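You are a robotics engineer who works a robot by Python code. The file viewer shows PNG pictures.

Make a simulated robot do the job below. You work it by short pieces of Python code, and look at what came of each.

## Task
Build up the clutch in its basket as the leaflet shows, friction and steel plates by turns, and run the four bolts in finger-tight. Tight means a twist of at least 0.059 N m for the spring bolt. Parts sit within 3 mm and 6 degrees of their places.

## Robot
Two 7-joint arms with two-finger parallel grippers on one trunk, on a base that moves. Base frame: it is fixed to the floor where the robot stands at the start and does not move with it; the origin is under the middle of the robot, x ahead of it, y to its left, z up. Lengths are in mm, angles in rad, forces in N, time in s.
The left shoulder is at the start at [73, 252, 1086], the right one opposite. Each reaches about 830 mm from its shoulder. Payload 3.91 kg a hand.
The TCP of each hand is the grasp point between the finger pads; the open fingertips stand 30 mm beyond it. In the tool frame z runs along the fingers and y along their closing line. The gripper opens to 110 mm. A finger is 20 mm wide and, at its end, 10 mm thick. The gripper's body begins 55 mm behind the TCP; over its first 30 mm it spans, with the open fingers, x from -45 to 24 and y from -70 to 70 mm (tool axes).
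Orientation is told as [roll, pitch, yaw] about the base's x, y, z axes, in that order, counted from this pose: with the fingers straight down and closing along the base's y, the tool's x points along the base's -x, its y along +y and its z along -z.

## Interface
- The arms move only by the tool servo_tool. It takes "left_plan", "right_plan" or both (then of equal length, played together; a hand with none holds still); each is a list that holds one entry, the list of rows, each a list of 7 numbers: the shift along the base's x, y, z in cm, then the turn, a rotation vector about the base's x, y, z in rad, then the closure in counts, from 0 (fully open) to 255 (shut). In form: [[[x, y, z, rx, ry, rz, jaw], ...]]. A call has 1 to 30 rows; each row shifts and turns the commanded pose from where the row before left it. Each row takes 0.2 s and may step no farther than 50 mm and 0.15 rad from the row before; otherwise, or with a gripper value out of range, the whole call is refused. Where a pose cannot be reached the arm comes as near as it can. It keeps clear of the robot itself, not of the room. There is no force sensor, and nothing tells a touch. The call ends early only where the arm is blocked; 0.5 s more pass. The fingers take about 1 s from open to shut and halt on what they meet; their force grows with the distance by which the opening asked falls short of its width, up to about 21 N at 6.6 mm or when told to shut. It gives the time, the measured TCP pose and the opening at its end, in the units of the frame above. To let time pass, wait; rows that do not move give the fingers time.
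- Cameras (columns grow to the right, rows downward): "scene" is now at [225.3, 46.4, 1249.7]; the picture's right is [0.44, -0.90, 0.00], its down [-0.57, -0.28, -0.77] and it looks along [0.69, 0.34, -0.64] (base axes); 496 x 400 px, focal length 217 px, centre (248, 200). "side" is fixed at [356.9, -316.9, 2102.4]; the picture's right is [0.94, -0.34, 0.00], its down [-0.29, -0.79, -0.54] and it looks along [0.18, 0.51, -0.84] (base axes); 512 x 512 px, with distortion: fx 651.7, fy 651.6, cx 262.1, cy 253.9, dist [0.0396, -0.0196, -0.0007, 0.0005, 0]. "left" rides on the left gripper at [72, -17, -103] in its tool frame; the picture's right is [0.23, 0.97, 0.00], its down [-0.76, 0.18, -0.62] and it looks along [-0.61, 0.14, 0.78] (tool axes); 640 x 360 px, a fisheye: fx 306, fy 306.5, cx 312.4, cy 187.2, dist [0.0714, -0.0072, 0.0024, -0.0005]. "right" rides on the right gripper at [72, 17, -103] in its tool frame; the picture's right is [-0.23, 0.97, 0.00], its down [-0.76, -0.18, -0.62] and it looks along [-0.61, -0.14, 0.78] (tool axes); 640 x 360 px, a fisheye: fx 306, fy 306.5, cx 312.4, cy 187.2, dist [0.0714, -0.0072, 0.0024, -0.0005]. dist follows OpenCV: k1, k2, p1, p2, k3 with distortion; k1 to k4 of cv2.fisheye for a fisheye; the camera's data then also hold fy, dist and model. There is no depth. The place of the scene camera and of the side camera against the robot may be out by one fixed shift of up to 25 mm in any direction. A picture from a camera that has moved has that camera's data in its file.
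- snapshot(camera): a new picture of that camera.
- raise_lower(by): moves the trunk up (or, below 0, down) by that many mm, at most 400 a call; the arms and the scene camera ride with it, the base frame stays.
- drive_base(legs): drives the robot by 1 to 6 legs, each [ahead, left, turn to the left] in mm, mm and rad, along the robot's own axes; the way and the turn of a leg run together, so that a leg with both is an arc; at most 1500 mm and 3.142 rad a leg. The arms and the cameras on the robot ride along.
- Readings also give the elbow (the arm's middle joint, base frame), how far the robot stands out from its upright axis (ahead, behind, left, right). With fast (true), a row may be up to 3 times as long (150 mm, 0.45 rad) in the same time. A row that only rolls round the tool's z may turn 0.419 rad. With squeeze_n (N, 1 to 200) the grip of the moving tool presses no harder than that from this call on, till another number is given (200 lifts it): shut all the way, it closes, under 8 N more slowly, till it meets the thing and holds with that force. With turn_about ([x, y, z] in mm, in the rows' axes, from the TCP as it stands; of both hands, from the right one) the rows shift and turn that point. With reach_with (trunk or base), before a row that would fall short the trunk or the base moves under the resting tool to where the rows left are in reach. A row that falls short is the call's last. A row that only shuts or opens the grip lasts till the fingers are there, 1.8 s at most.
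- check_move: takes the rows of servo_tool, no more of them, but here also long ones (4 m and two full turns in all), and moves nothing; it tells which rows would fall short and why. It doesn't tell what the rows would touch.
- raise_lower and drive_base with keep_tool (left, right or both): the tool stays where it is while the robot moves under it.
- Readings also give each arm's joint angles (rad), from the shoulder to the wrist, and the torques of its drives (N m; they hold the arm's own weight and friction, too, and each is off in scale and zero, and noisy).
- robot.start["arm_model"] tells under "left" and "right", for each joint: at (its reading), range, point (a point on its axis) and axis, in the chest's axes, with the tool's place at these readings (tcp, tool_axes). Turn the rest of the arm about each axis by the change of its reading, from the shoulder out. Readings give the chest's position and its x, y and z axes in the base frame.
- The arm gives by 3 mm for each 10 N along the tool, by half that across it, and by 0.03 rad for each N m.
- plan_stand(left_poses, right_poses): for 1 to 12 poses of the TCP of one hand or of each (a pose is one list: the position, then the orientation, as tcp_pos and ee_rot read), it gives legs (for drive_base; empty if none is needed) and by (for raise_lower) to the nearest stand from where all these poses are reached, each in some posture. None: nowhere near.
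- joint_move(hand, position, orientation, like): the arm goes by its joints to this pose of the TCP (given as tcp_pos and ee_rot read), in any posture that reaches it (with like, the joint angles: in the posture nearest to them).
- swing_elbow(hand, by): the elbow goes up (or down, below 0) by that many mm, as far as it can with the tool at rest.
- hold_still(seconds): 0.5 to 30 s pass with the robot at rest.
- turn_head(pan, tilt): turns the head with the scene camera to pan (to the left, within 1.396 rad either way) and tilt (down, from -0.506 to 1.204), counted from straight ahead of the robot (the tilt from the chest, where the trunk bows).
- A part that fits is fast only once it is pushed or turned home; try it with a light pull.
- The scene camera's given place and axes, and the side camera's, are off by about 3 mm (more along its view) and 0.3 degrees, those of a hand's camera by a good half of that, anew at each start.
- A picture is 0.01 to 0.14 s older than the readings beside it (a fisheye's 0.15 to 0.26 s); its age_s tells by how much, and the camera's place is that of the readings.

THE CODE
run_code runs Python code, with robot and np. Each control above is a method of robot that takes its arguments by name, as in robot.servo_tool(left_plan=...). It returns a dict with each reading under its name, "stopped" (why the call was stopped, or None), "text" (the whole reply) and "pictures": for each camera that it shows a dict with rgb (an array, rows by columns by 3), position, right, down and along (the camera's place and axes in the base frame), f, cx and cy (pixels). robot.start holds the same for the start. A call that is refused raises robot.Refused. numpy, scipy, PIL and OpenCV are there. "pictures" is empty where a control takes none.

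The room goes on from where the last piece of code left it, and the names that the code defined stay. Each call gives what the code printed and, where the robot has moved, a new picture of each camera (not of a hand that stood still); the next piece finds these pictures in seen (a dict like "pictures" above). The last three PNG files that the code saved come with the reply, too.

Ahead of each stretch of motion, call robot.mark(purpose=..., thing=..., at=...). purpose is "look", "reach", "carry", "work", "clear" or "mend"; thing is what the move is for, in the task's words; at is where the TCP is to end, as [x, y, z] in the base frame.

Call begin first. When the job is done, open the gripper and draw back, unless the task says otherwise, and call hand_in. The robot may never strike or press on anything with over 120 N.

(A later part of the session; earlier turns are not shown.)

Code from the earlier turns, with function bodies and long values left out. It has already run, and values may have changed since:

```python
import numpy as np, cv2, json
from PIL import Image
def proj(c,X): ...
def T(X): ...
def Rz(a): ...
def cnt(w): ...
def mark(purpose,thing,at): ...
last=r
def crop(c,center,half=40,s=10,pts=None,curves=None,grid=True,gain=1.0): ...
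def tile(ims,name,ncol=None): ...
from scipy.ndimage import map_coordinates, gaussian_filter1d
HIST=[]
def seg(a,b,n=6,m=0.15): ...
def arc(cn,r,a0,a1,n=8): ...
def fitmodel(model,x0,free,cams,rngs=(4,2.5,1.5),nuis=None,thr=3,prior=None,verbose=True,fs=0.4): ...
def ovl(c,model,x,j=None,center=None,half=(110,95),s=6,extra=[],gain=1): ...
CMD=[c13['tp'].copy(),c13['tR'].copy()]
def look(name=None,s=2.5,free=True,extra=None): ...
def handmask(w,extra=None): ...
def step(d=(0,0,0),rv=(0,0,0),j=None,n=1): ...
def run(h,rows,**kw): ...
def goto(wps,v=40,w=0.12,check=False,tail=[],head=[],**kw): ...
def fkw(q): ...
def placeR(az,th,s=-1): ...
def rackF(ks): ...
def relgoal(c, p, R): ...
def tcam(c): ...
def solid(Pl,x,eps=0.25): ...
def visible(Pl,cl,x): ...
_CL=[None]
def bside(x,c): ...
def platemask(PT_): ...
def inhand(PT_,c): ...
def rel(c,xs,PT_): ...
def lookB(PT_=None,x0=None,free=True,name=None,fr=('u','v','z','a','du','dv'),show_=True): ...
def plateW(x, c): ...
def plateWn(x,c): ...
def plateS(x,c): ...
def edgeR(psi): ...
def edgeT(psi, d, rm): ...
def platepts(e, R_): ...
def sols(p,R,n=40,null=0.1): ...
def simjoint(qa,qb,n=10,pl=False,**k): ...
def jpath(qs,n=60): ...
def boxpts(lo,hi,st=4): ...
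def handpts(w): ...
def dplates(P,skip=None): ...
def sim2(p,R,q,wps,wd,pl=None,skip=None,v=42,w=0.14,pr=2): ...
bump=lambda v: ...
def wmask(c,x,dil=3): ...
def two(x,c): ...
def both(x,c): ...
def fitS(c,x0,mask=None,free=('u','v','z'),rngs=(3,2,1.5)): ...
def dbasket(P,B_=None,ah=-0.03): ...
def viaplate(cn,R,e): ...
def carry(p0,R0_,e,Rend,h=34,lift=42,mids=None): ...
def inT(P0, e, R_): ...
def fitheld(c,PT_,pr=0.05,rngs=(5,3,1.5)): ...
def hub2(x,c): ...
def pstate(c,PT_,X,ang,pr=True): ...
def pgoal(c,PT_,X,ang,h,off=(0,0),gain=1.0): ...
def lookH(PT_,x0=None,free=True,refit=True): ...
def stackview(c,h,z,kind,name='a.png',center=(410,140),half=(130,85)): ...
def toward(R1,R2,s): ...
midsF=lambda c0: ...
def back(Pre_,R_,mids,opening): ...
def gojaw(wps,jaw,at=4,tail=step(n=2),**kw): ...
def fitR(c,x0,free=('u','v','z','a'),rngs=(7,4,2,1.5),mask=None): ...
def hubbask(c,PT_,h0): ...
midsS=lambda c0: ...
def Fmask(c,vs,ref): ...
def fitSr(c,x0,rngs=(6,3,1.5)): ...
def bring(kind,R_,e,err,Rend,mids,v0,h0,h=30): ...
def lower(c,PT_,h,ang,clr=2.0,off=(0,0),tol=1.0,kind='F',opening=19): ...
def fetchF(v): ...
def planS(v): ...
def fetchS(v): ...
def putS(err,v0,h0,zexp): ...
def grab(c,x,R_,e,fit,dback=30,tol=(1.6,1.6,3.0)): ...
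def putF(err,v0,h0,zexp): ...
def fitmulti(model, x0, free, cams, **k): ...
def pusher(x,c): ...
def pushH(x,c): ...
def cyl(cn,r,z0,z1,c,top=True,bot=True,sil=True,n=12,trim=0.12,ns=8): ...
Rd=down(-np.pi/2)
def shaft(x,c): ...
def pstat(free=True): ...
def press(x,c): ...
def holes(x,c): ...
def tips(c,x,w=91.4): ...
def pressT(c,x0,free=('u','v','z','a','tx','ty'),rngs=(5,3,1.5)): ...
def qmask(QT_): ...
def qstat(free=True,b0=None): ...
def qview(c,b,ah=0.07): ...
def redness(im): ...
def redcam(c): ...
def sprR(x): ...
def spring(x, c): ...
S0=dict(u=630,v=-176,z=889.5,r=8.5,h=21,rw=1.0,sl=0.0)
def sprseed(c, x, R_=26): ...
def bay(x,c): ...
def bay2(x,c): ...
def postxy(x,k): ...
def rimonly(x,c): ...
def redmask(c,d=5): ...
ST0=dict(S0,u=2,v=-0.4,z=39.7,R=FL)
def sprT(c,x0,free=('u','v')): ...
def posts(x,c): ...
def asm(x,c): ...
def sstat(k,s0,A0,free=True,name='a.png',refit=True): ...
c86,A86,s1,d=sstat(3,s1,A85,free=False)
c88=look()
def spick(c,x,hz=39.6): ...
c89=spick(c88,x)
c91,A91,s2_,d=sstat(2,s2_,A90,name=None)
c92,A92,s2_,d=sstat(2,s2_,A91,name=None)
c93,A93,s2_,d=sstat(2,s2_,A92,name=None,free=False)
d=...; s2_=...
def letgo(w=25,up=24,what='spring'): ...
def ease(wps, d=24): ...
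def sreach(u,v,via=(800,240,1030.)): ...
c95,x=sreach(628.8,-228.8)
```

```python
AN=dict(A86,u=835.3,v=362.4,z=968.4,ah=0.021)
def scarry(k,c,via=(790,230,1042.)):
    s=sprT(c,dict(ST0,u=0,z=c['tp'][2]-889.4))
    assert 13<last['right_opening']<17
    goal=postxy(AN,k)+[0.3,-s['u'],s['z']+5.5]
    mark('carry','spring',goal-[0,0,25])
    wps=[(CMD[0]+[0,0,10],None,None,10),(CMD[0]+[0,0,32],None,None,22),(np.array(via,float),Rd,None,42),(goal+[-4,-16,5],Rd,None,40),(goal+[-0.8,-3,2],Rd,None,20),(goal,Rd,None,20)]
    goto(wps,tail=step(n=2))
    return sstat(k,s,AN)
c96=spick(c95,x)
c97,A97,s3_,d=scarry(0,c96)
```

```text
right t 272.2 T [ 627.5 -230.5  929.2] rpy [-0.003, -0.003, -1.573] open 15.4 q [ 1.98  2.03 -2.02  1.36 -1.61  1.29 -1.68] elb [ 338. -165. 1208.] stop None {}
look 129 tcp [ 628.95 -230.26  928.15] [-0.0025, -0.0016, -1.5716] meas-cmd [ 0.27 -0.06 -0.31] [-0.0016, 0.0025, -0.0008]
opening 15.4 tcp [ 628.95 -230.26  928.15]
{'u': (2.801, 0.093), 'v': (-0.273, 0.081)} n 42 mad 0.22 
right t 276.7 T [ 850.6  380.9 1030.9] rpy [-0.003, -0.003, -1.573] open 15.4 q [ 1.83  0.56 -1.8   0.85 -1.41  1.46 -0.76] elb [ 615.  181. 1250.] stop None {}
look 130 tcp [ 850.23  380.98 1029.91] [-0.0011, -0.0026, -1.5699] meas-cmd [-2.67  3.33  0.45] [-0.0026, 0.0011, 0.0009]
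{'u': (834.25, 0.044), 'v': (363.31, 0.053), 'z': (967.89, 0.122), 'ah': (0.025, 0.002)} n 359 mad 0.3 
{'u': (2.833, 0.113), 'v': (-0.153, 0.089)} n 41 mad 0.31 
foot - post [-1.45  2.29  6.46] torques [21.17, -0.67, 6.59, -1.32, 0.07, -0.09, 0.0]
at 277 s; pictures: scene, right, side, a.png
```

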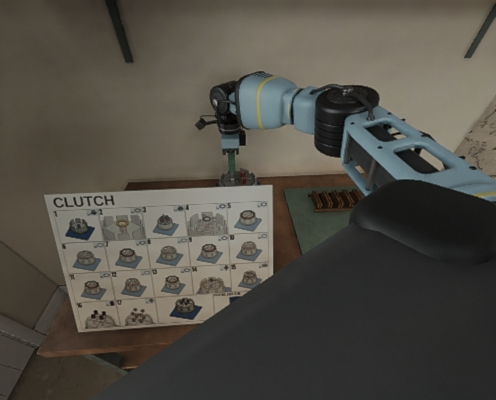

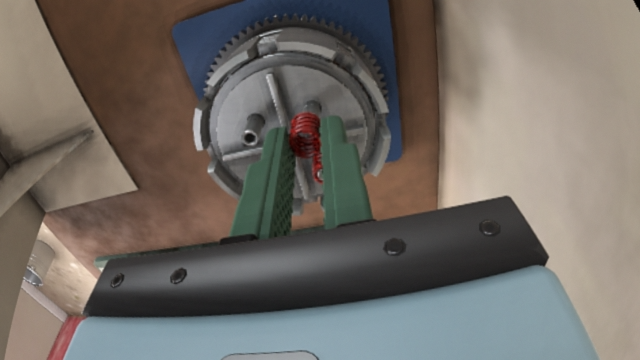

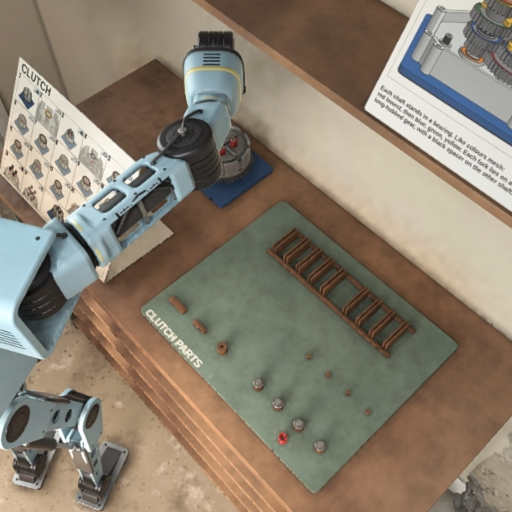

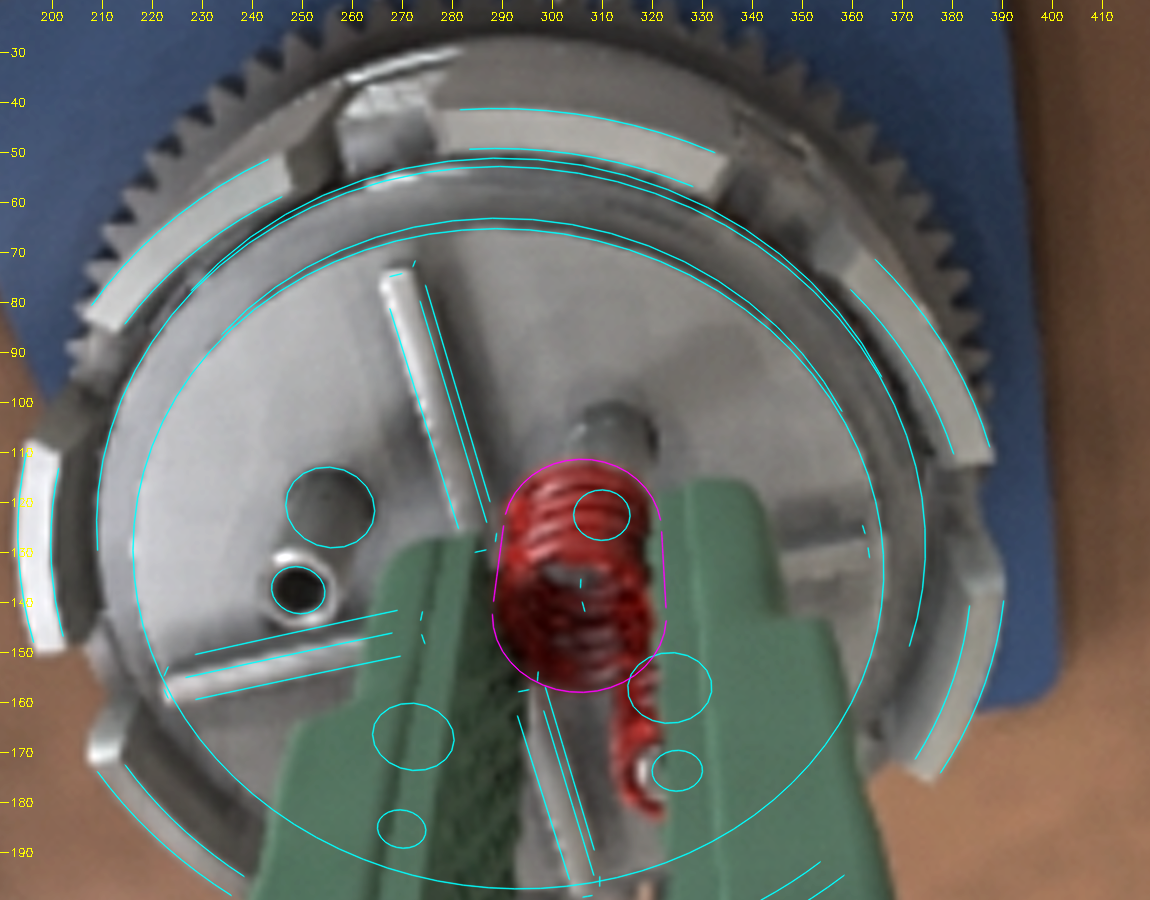

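```python
s3_=sprT(c97,dict(s3_,z=39.5))
goto([(CMD[0]+[0.6,-0.5,-3.4],None,None,6)],tail=step(n=2))
c98,A98,s3_,d=sstat(0,s3_,A97,name=None)
```

```text
{'u': (2.466, 0.109), 'v': (-0.31, 0.087)} n 42 mad 0.32 
right t 277.4 T [ 850.6  380.4 1027.9] rpy [-0.003, -0.003, -1.573] open 15.4 q [ 1.83  0.56 -1.8   0.85 -1.41  1.45 -0.77] elb [ 617.  180. 1251.] stop None {}
look 131 tcp [ 852.81  378.46 1027.92] [-0.0026, -0.0039, -1.5691] meas-cmd [-0.03  0.49  1.76] [-0.0034, 0.0024, 0.0015]
{'u': (835.4, 0.043), 'v': (361.88, 0.052), 'z': (969.11, 0.121), 'ah': (0.026, 0.002)} n 348 mad 0.3 
{'u': (2.453, 0.106), 'v': (-0.232, 0.088)} n 42 mad 0.26 
foot - post [-0.15  0.75  2.5 ] torques [20.7, -0.37, 6.28, -1.03, 0.09, -0.06, 0.02]
at 277 s; pictures: scene, right, side
```

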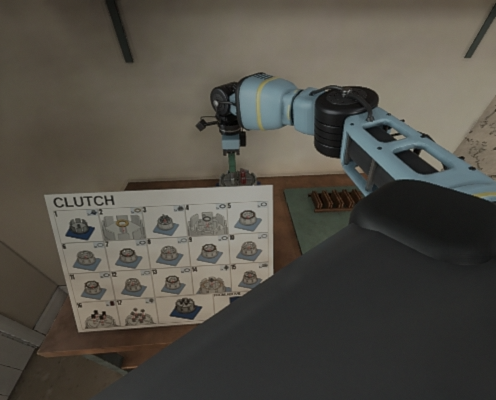

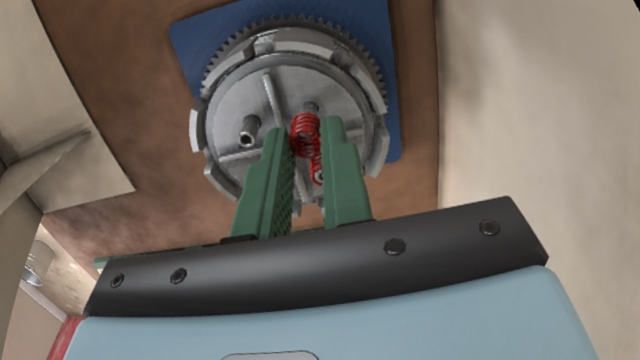

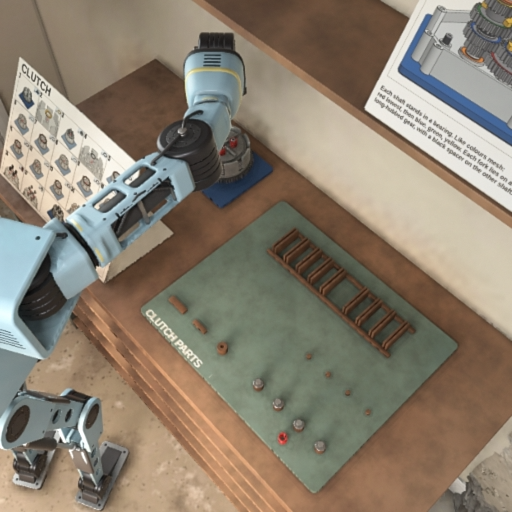

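```python
def sdown(k,s,A,d):
    t0=last['right_joint torques'][0]
    goto([(CMD[0]+[-0.6*d[0],-0.6*d[1],-4.2-d[2]],None,None,3.5)],tail=step(n=2))
    c,A,s,d=sstat(k,s,A,name='a.png',free=False)
    if d[2]<-2.5 and np.hypot(*d[:2])<1.5 and last['right_joint torques'][0]>t0-1.5:
        goto([(CMD[0]+[-0.5*d[0],-0.5*d[1],-19.0-d[2]],None,None,6)],tail=step(n=2))
        c,A,s,d=sstat(k,s,A,free=False)
    return c,A,s,d
c99,A99,s3_,d=sdown(0,s3_,A98,d)
```

```text
right t 278.3 T [ 852.3  378.8 1020.3] rpy [-0.003, -0.002, -1.573] open 15.4 q [ 1.82  0.56 -1.8   0.84 -1.41  1.44 -0.77] elb [ 619.  184. 1248.] stop None {}
look 132 tcp [ 853.17  376.99 1020.11] [-0.0008, -0.0027, -1.5691] meas-cmd [ 0.26 -0.66  0.2 ] [-0.0015, 0.0001, 0.0012]
{'u': (835.25, 0.043), 'v': (362.03, 0.048), 'z': (968.42, 0.114), 'ah': (0.027, 0.002)} n 346 mad 0.27 
{'u': (2.519, 0.109), 'v': (-0.245, 0.094)} n 40 mad 0.26 
foot - post [ 0.45 -0.78 -4.62] torques [21.6, -0.86, 6.33, -1.65, -0.03, 0.13, 0.02]
right t 279.6 T [ 853.6  378.5 1007.3] rpy [-0.003, -0.003, -1.573] open 15.4 q [ 1.79  0.55 -1.8   0.83 -1.41  1.42 -0.78] elb [ 618.  182. 1238.] stop None {}
look 133 tcp [ 853.74  377.32 1005.71] [-0.0012, -0.004, -1.5708] meas-cmd [ 1.05 -0.71  0.19] [-0.0028, 0.0005, -0.0005]
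{'u': (835.19, 0.039), 'v': (362.11, 0.046), 'z': (967.17, 0.094), 'ah': (0.024, 0.002)} n 354 mad 0.24 
{'u': (2.511, 0.096), 'v': (-0.153, 0.084)} n 42 mad 0.16 
foot - post [  1.11  -0.54 -17.78] torques [20.92, -1.1, 5.89, -1.67, -0.03, -0.17, 0.08]
at 280 s; pictures: scene, right, side, a.png
```

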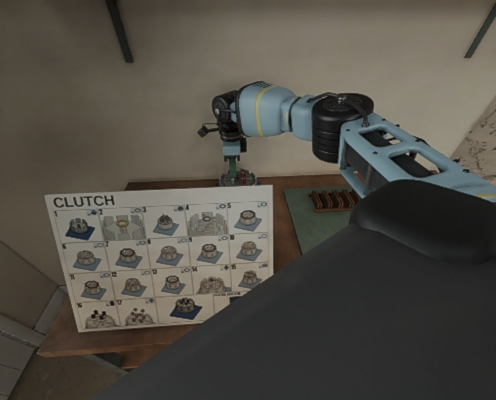

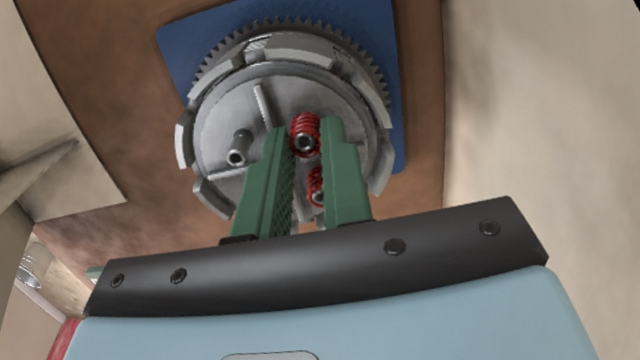

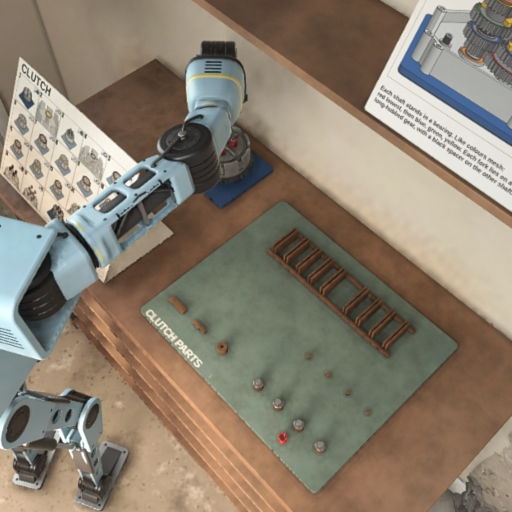

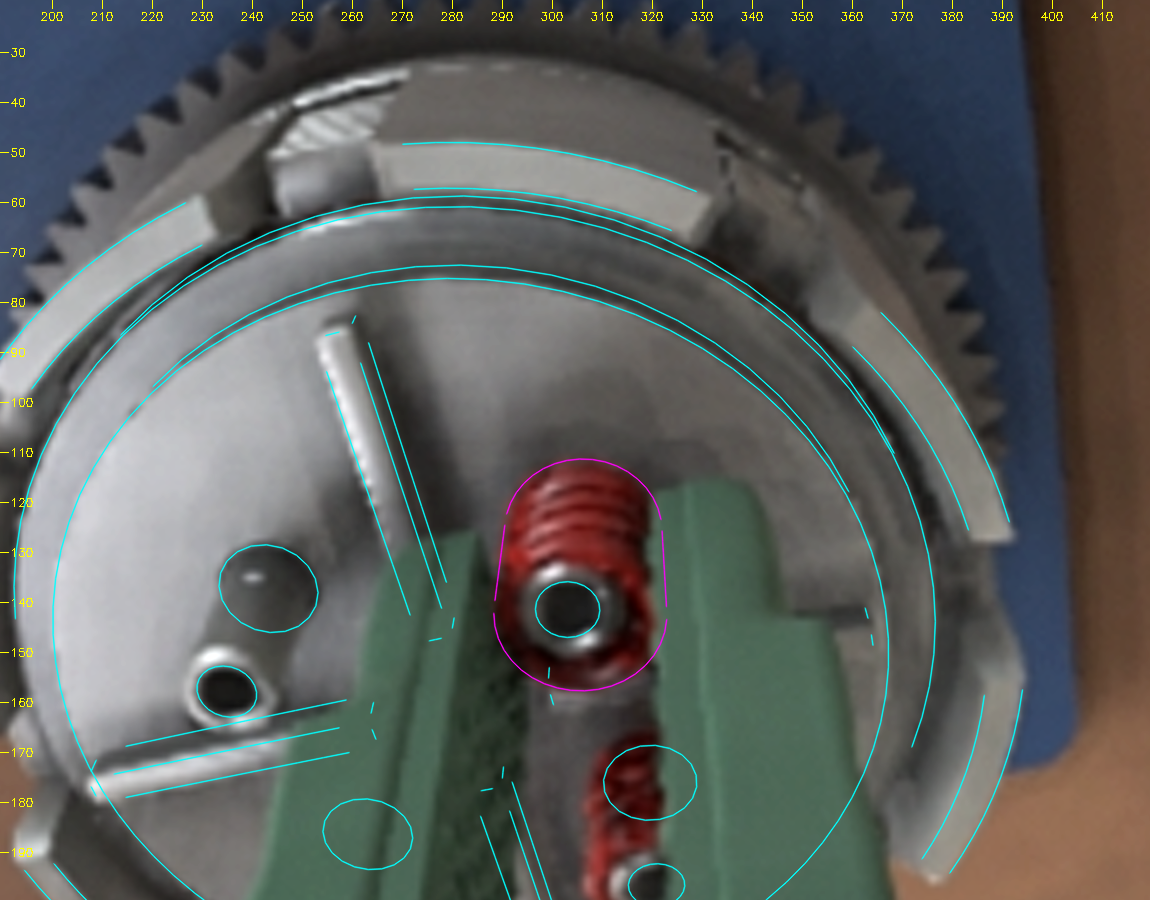

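```python
for c in (c88,c95,c96):
    x=sprseed(c,dict(S0,u=474.5,v=-206)); x=fitmodel(spring,x,['u','v'],[redcam(c)],rngs=(4,2.5,1.5),thr=6)
letgo()
u,v=474.8,-206.5
wps=ease([(np.array([790,240,1034.]),Rd,None,42),(np.array([500,-170,978.]),Rd,None,42),(np.array([u+0.4,v,950.]),Rd,None,42)])
sim2(CMD[0],CMD[1],last['right_joint angles'],wps,25,pr=0)
mark('reach','spring',(u,v,930))
goto(wps,tail=step(n=1))
c100=c=look(); x=sprseed(c,dict(S0,u=u,v=v)); rc=redcam(c); rc['mask']=None
x=fitmodel(spring,x,['u','v'],[rc],rngs=(4,2.5,1.5),thr=6)
Image.fromarray(ovl(c,spring,x,center=(340,110),half=(130,100),s=6,gain=1.2)).save('b.png')
```

```text
{'u': (474.75, 0.253), 'v': (-207.26, 0.159)} n 58 mad 0.32 
{'u': (473.72, 0.243), 'v': (-209.61, 0.114)} n 50 mad 0.29 
{'u': (474.33, 0.243), 'v': (-205.97, 0.109)} n 52 mad 0.28 
right t 280.8 T [ 852.6  376.6 1029.9] rpy [-0.003, -0.002, -1.573] open 24.9 q [ 1.83  0.56 -1.79  0.84 -1.41  1.46 -0.77] elb [ 622.  181. 1251.] stop None {}
  min {'rack': 102, 'walls': 66, 'bask': 15, 'leaf': 105, 'table': 31, 'wall': 27} rows 19
right t 285.1 T [ 474.1 -205.2  951. ] rpy [-0.003, -0.002, -1.573] open 24.9 q [ 1.81  2.5  -1.88  1.89 -1.69  1.31 -1.63] elb [ 186. -154. 1225.] stop None {}
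look 134 tcp [ 476.7  -205.7   949.28] [-0.0032, -0.0031, -1.5704] meas-cmd [ 1.5   0.8  -0.72] [-0.0031, 0.0032, 0.0004]
{'u': (475.22, 0.066), 'v': (-206.22, 0.104)} n 66 mad 0.24
at 285 s; pictures: scene, right, side, b.png
```

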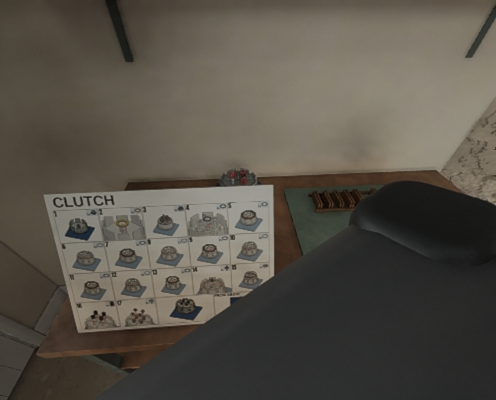

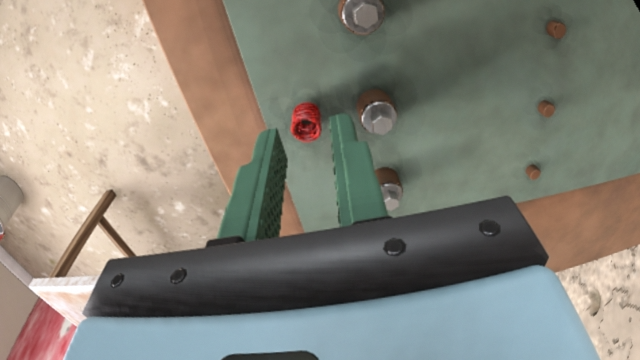

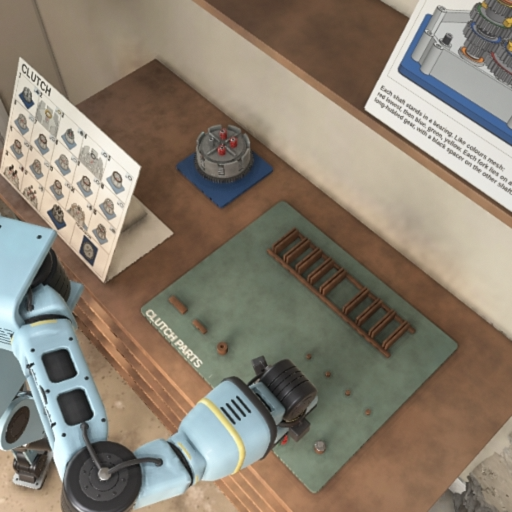

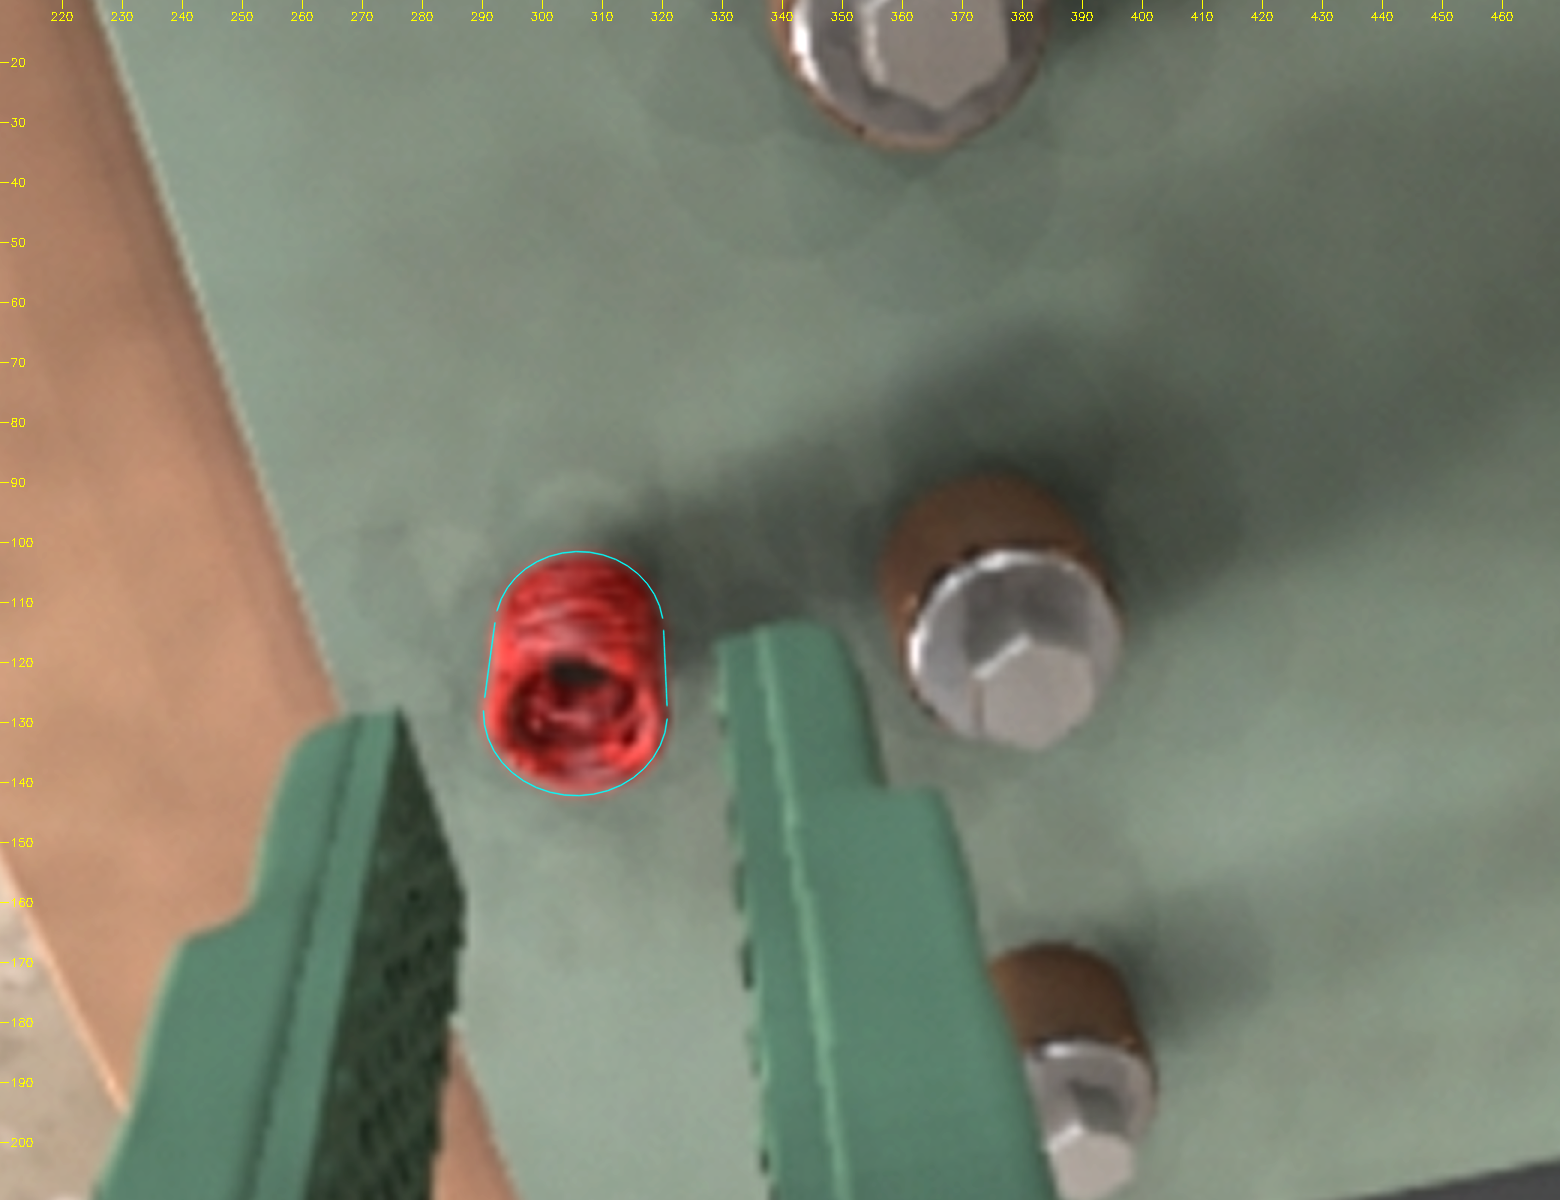

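```python
def scarry(k,c,via=(790,230,1042.),lift=32):
    s=sprT(c,dict(ST0,u=0,z=0.5*(c['tp'][2]+T(np.array(last['right_tcp_pos']))[2])-889.4))
    assert 13<last['right_opening']<17
    goal=postxy(AN,k)+[0.3,-s['u'],s['z']+5.5]
    mark('carry','spring',goal-[0,0,25])
    wps=[(CMD[0]+[0,0,10],None,None,10),(CMD[0]+[0,0,lift],None,None,36),(np.array(via,float),Rd,None,42),(goal+[-4,-16,5],Rd,None,40),(goal+[-0.8,-3,2],Rd,None,20),(goal,Rd,None,20)]
    goto(wps,tail=step(n=2))
    return sstat(k,s,AN)
c101=spick(c100,x)
c102,A102,s4_,d=scarry(1,c101,via=(770,230,1042.),lift=46)
```

```text
right t 286.5 T [ 474.5 -204.1  931.4] rpy [-0.004, -0.002, -1.573] open 15.1 q [ 1.77  2.47 -1.94  1.87 -1.68  1.21 -1.62] elb [ 194. -161. 1234.] stop None {}
look 135 tcp [ 475.27 -204.21  930.13] [-0.002, -0.0027, -1.5704] meas-cmd [0.78 2.6  0.49] [-0.0027, 0.002, 0.0004]
opening 15.1 tcp [ 475.27 -204.21  930.13]
{'u': (-0.869, 0.119), 'v': (-0.323, 0.095)} n 41 mad 0.34 
right t 291.2 T [ 816.   380.8 1032.2] rpy [0.003, 0.002, -1.573] open 15.1 q [ 1.73  0.68 -1.53  1.13 -1.61  1.55 -0.59] elb [ 621.  141. 1229.] stop None {}
look 136 tcp [ 817.77  380.85 1032.42] [0.0036, 0.003, -1.569] meas-cmd [0.22 0.28 0.36] [0.003, -0.0036, 0.0018]
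{'u': (836.32, 0.044), 'v': (363.54, 0.052), 'z': (968.48, 0.121), 'ah': (0.028, 0.003)} n 320 mad 0.24 
{'u': (-1.162, 0.142), 'v': (-0.142, 0.094)} n 36 mad 0.22 
foot - post [-0.37 -0.9   5.78] torques [19.45, -0.17, 8.25, 0.19, 0.04, -0.18, -0.04]
at 291 s; pictures: scene, right, side, a.png
```

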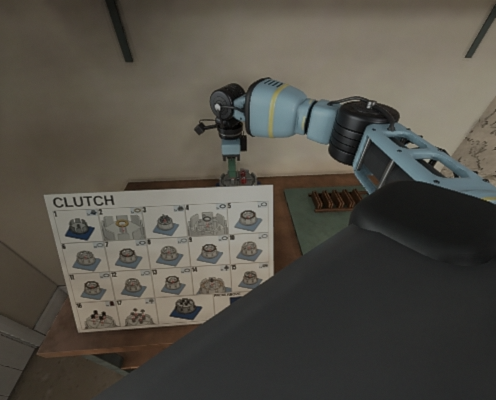

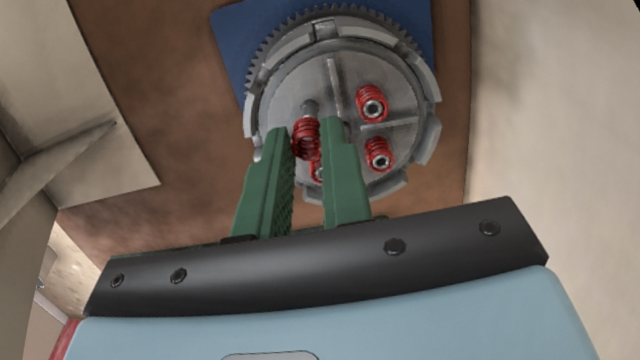

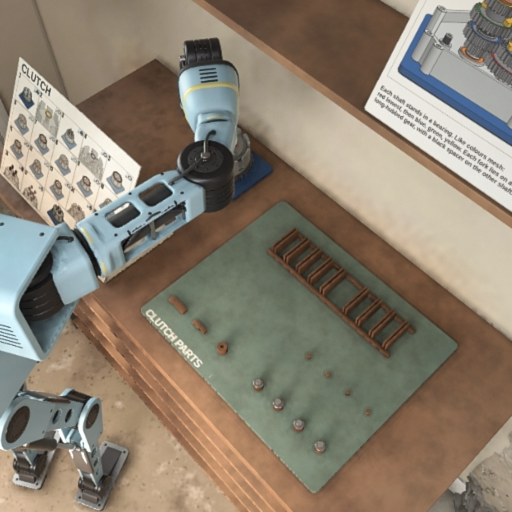

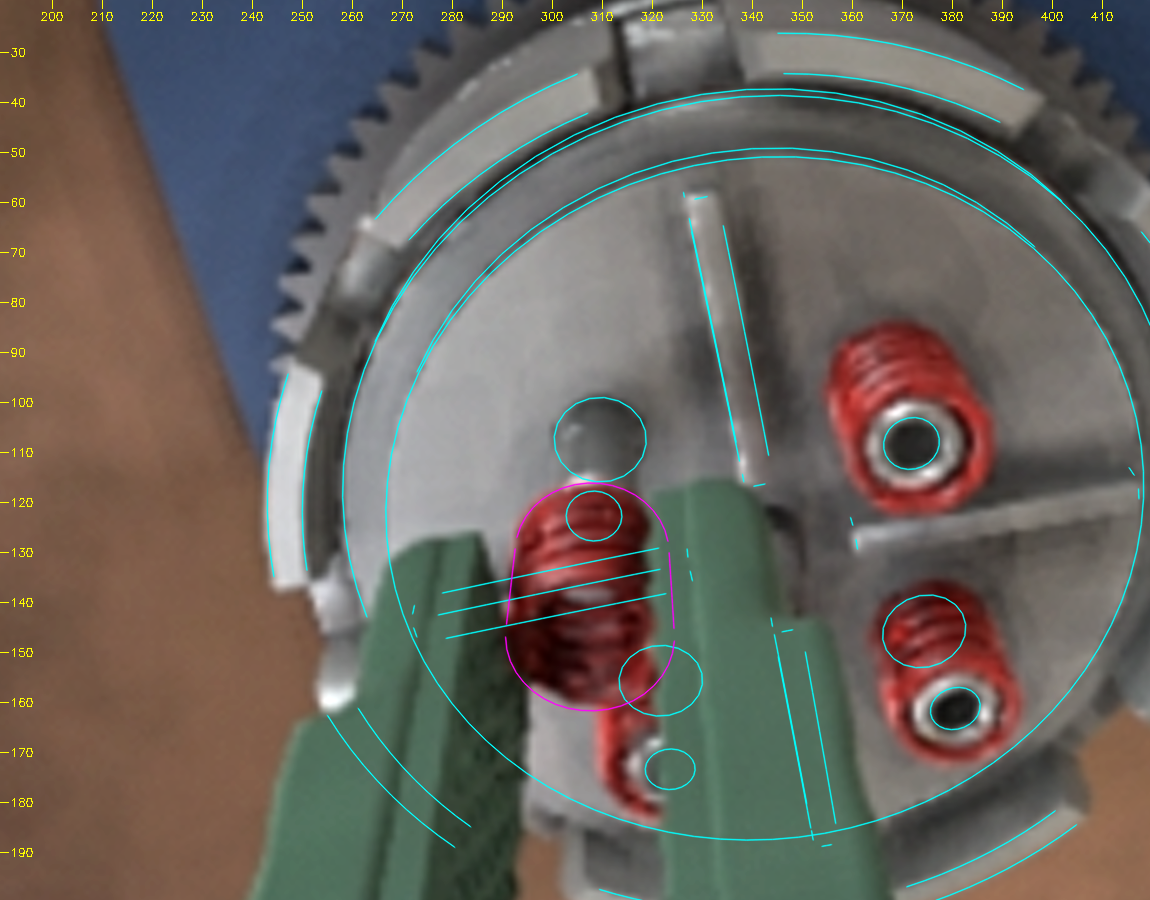

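```python
c103,A103,s4_,d=sdown(1,s4_,A102,np.array([-0.5,-1.3,5.78]))
```

```text
right t 292.5 T [ 816.5  380.7 1021.5] rpy [0.003, 0.004, -1.573] open 15.1 q [ 1.71  0.67 -1.53  1.12 -1.62  1.54 -0.59] elb [ 619.  144. 1221.] stop None {}
look 137 tcp [ 817.48  382.1  1020.59] [0.0046, 0.006, -1.5695] meas-cmd [-0.43  0.67 -1.58] [0.0054, -0.0039, 0.001]
{'u': (835.41, 0.041), 'v': (363.32, 0.051), 'z': (967.3, 0.116), 'ah': (0.026, 0.003)} n 293 mad 0.23 
{'u': (-0.769, 0.145), 'v': (0.184, 0.098)} n 36 mad 0.22 
foot - post [ 0.57  1.04 -4.87] torques [20.05, 0.81, 7.86, -0.16, 0.09, -0.06, 0.02]
right t 293.8 T [ 817.   381.  1009.6] rpy [0.003, 0.002, -1.573] open 15.1 q [ 1.69  0.67 -1.54  1.11 -1.62  1.51 -0.6 ] elb [ 619.  141. 1216.] stop None {}
look 138 tcp [ 817.95  379.63 1009.16] [0.0043, 0.0024, -1.5695] meas-cmd [ 0.33 -1.27  1.12] [0.0017, -0.0035, 0.0009]
{'u': (836.0, 0.038), 'v': (362.19, 0.046), 'z': (968.51, 0.105), 'ah': (0.023, 0.003)} n 291 mad 0.24 
{'u': (-0.937, 0.125), 'v': (0.195, 0.102)} n 38 mad 0.29 
foot - post [  0.4   -0.67 -17.51] torques [19.85, -0.07, 8.56, -0.06, 0.07, -0.02, 0.04]
at 294 s; pictures: scene, right, side, a.png
```

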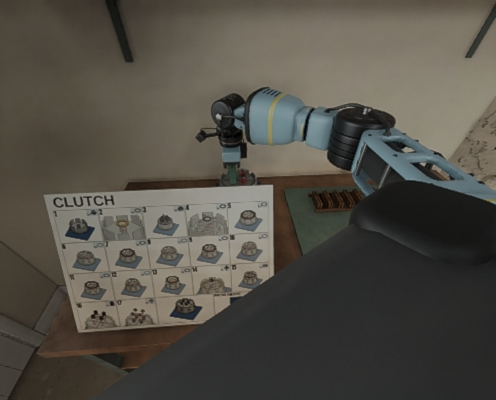

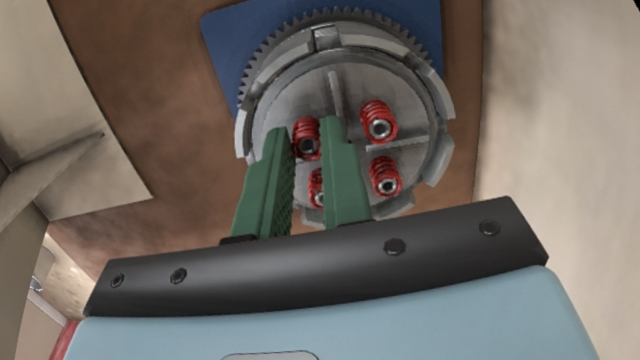

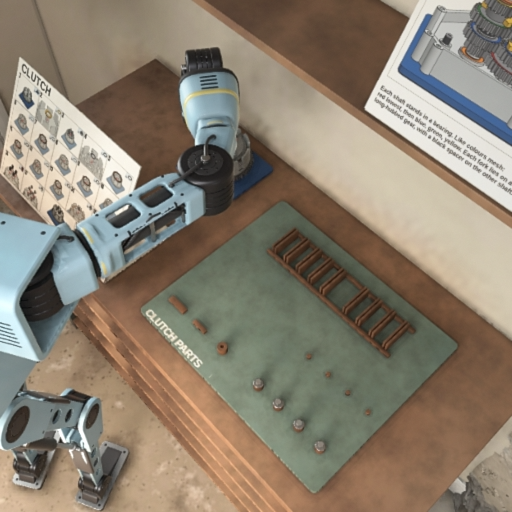

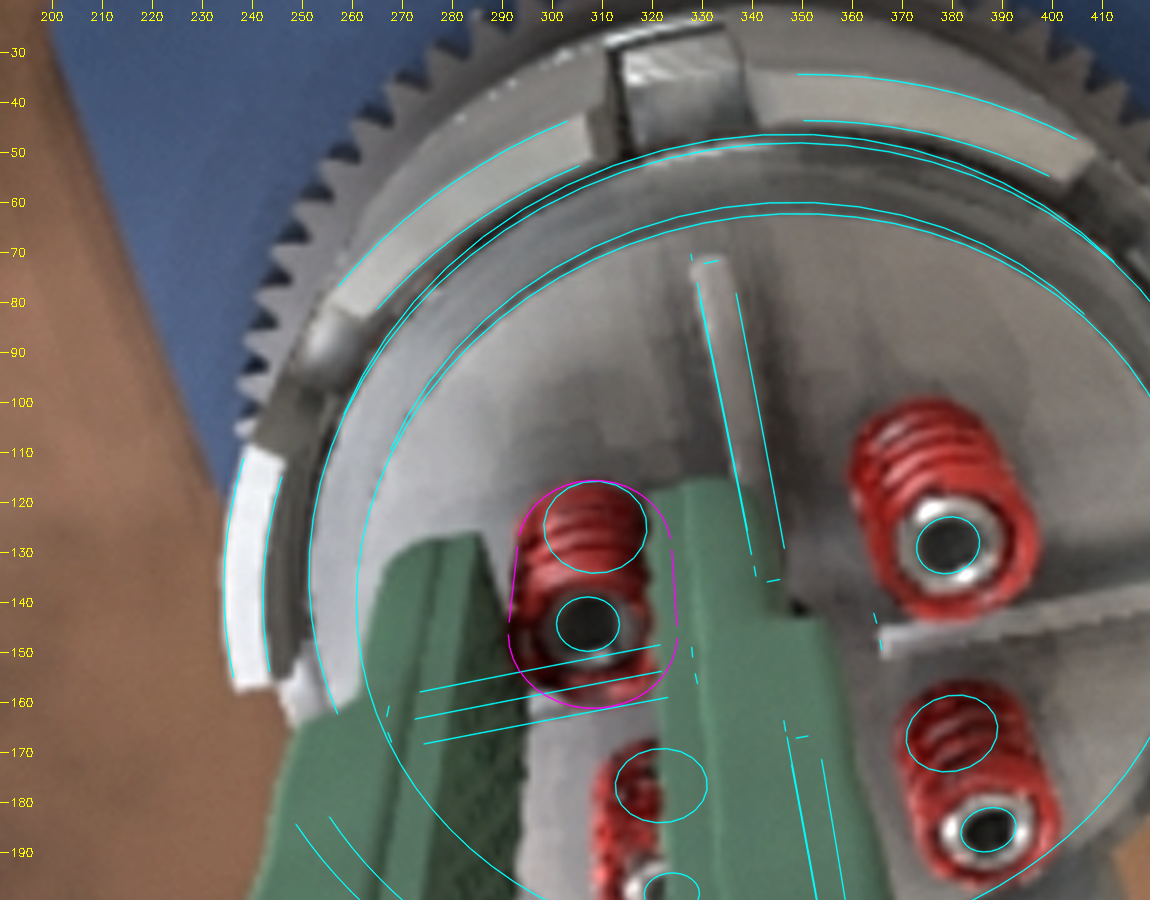

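```python
BV=[-97,-152,-207,-262]
ims=[]
for c in (c88,c89,c95,c96,c100,c101):
    for v in BV:
        q=proj(c,[[514,v,908.]])[0]
        if 20<q[0]<620 and 5<q[1]<230: im=crop(c,q,32,6,gain=1.1); cv2.putText(im,f"{[i for i,h in enumerate(HIST) if h is c][0]} {v}",(30,374),0,0.6,(255,255,0),2); ims.append(im)
tile(ims,'a.png',5)
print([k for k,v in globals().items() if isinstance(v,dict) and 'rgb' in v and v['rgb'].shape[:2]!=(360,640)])
import os; print(sorted(os.listdir('.'))[:80])
```

```text
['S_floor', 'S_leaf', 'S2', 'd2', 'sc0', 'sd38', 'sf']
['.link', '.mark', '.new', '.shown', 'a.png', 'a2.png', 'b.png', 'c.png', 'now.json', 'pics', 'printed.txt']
at 294 s; pictures: a.png
```

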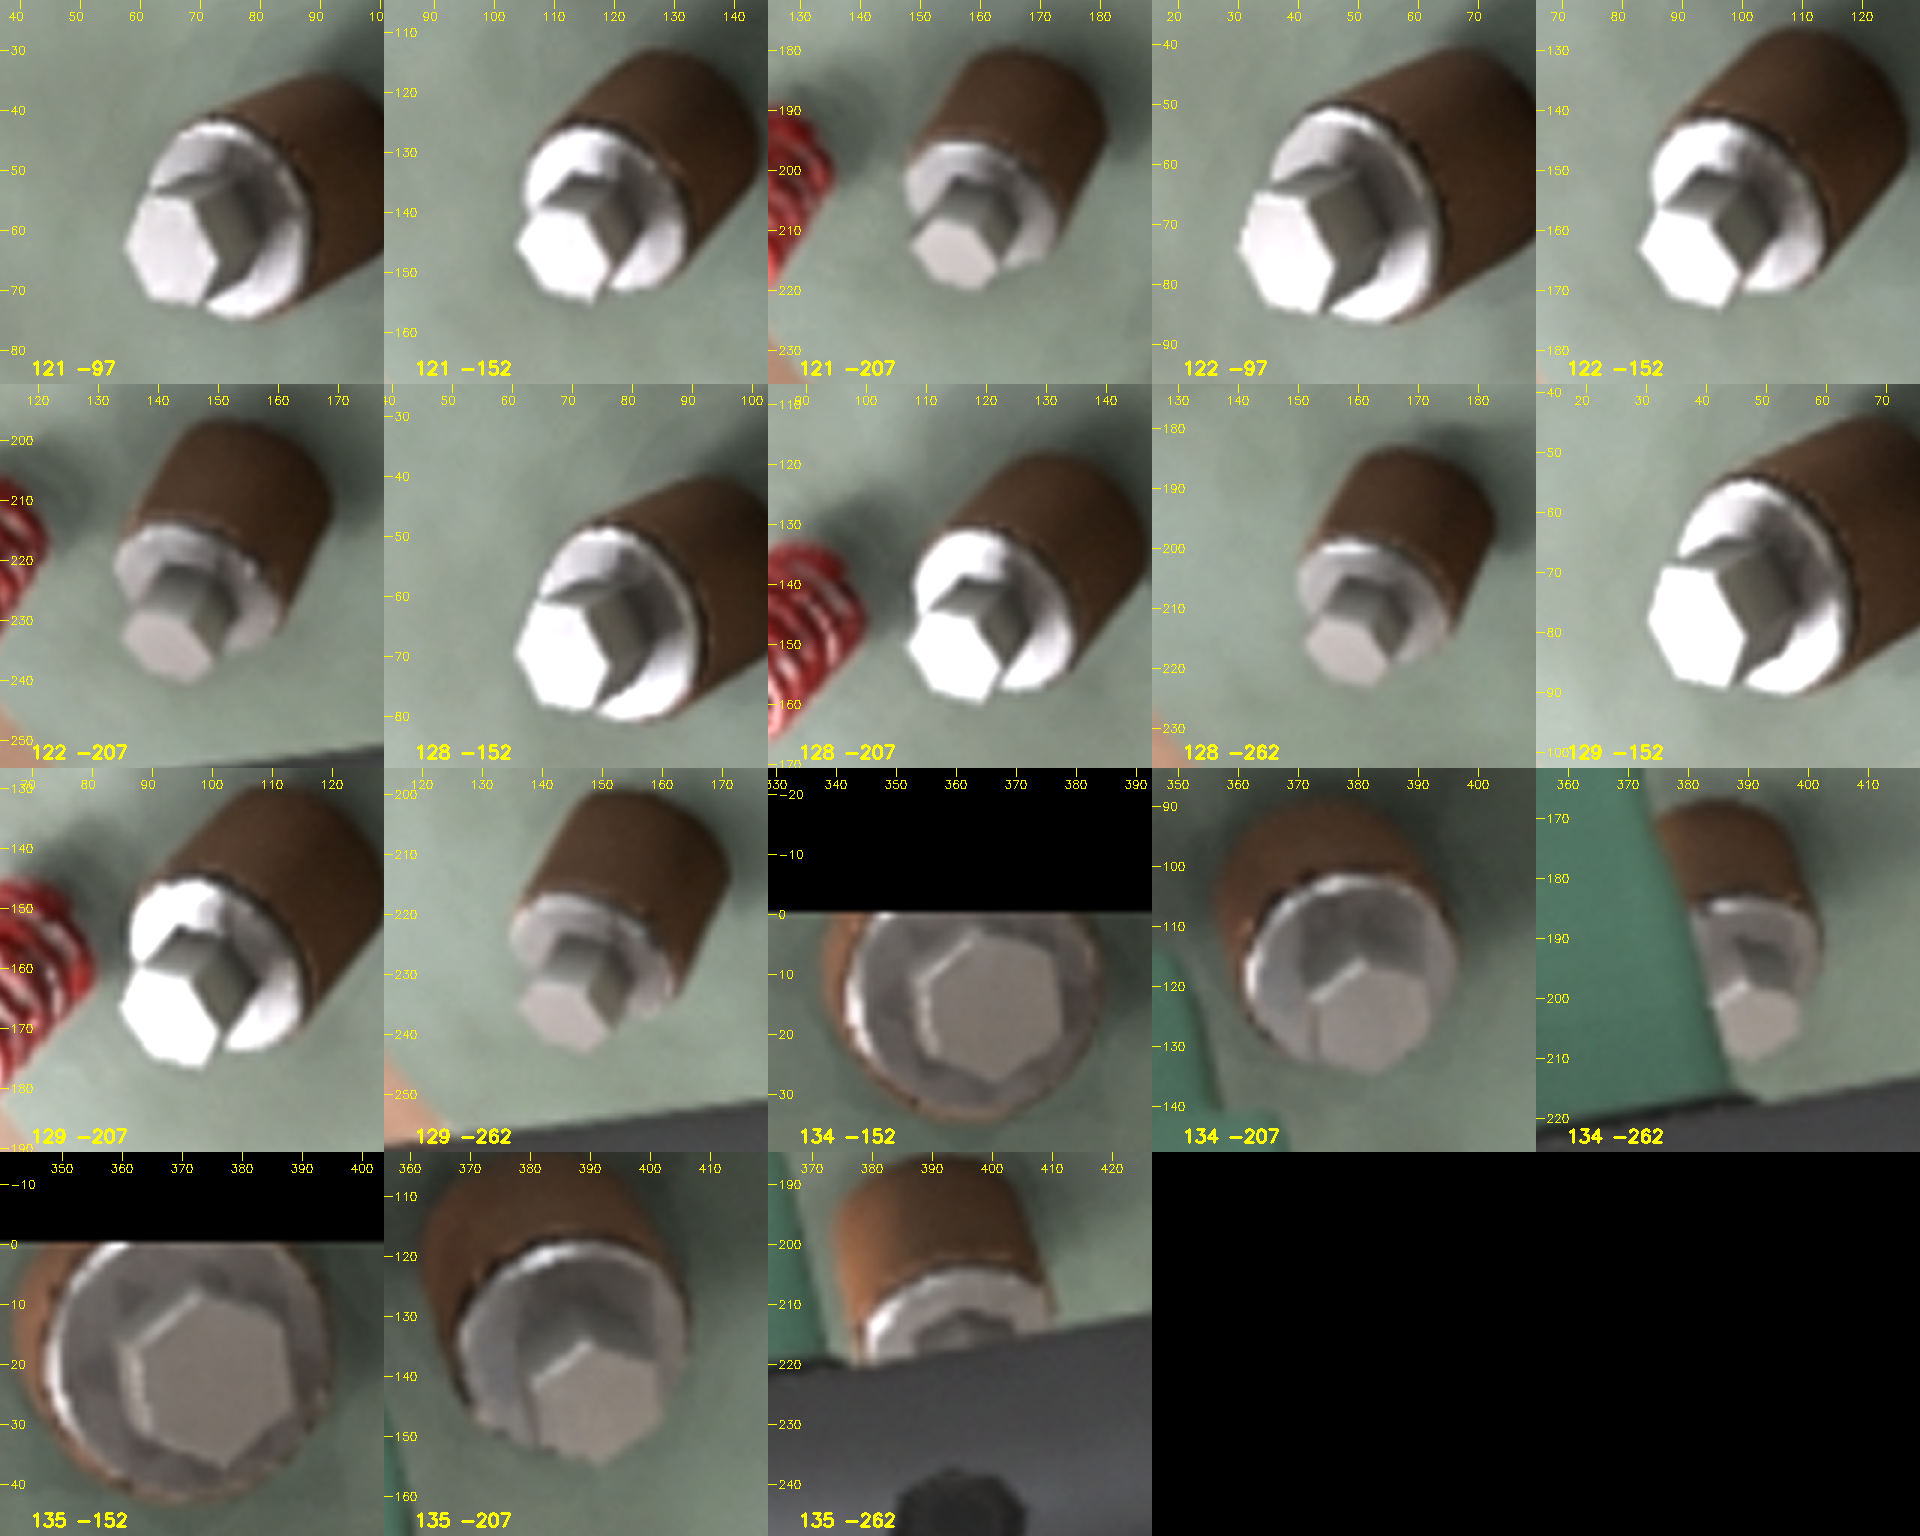

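```python
def bolt(x,c):
    # (u,v,z): centre of the head's top face; a=0: flats face +-u
    if c is not None: _CL[0]=c['position']
    R=sprR(x)@Rz(x['a']); cn=np.array([x['u'],x['v'],x['z']]); cl=R.T@(_CL[0]-cn); Z=np.array([0,0,1.]); L=[]
    rc=x['af']/np.sqrt(3); V=[rc*np.array([np.cos(np.pi/6+k*np.pi/3),np.sin(np.pi/6+k*np.pi/3),0]) for k in range(7)]
    fr=[(V[k]+V[k+1])@(cl-V[k])>0 for k in range(6)]
    def hid(P):
        # is the line from P to the camera stopped by the head?
        t=np.linspace(0.3,x['hh']+x['tf']+1,12); w=(cl-P)/(cl-P)[:,2:3]; Q=P[:,None]+t[None,:,None]*w[:,None]
        ins=np.max([np.abs(Q[...,:2]@[np.cos(k*np.pi/3),np.sin(k*np.pi/3)]) for k in range(3)],0)<x['af']/2+0.5
        return (ins&(Q[...,2]<0.5)&(Q[...,2]>-x['hh'])).any(1)
    for k in range(6):
        L.append((seg(V[k],V[k+1],6,0.15),None))
        s=seg(V[k],V[k]-x['hh']*Z,6,0.15); L.append((s,np.full(6,bool(fr[k] or fr[k-1]))))
    an=np.arctan2(cl[1],cl[0]); f=arc(-x['hh']*Z,x['rf'],an+1.5,an+2*np.pi-1.5,26); L.append((f,~hid(f)))
    L.append((arc(-(x['hh']+x['tf'])*Z,x['rf'],an-1.4,an+1.4,22),None))
    if x.get('hold',1):
        for k in cyl((0,0),x['rh'],-x['H'],-(x['hh']+x['tf']),dict(position=cl),top=False,n=16,trim=0.15): L.append((k,None))
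        _CL[0]=cn+R@cl
    if c is None: return [cn+l@R.T for l,_ in L]
    return [(cn+l@R.T,{'vis':v}) if v is not None else cn+l@R.T for l,v in L]
B0=dict(u=514,v=-207,z=918.5,a=0,af=10,hh=7,tf=1.6,rf=9,rh=9.8,H=29)
cs=[c95,c96,c100,c101,c88,c89]
def bseed(c,x):
    best=None
    for du in range(-4,5):
        for dv in range(-4,5):
            y=dict(x,u=x['u']+du,v=x['v']+dv); sc=0; g=c.get('_g')
            if g is None:
                f=cv2.GaussianBlur(c['rgb'].astype(np.float32),(0,0),0.8); g=c['_g']=np.sqrt(np.sqrt((cv2.Sobel(f,cv2.CV_32F,1,0)**2+cv2.Sobel(f,cv2.CV_32F,0,1)**2).sum(2)))
            P=np.vstack([(k[0][k[1]['vis']] if isinstance(k,tuple) else k) for k in bolt(y,c)]); q=proj(c,P); sc=map_coordinates(g,[q[:,1],q[:,0]],order=1).mean()
            if best is None or sc>best[0]: best=(sc,y)
    return best[1]
ims=[]
for c in cs:
    c['mask']=handmask(c['open']); x=bseed(c,B0)
    x=fitmodel(bolt,x,['u','v','z','a','hh','rf','H'],[c],rngs=(2.5,1.5),thr=2,prior={'z':(918.5,0.5)})
    ims.append(ovl(c,bolt,x,half=32,s=10,gain=1.1))
tile(ims,'a.png',3)
```

```text
{'u': (516.77, 0.629), 'v': (-210.95, 0.264), 'z': (917.98, 0.642), 'a': (-0.058, 0.026), 'hh': (7.3, 0.21), 'rf': (8.74, 0.093), 'H': (25.05, 0.332)} n 122 mad 0.18 
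{'u': (518.16, 0.671), 'v': (-207.18, 0.262), 'z': (917.9, 0.579), 'a': (-0.063, 0.024), 'hh': (7.16, 0.171), 'rf': (8.67, 0.09), 'H': (24.64, 0.696)} n 114 mad 0.15 
{'u': (514.14, 0.101), 'v': (-207.24, 0.375), 'z': (918.24, 0.649), 'a': (-0.049, 0.023), 'hh': (7.46, 0.29), 'rf': (8.93, 0.086), 'H': (28.81, 0.78)} n 112 mad 0.26 
{'u': (513.3, 0.106), 'v': (-205.75, 0.413), 'z': (917.92, 0.617), 'a': (-0.029, 0.02), 'hh': (7.2, 0.258), 'rf': (8.85, 0.091), 'H': (29.73, 0.642)} n 113 mad 0.33 
{'u': (517.39, 0.654), 'v': (-207.57, 0.522), 'z': (917.94, 0.672), 'a': (-0.024, 0.033), 'hh': (7.11, 0.224), 'rf': (8.75, 0.107), 'H': (24.96, 0.59)} n 114 mad 0.25 
{'u': (515.27, 0.719), 'v': (-206.78, 0.56), 'z': (918.18, 0.623), 'a': (0.023, 0.034), 'hh': (7.2, 0.211), 'rf': (8.82, 0.126), 'H': (25.01, 0.862)} n 114 mad 0.27
at 294 s; pictures: a.png
```

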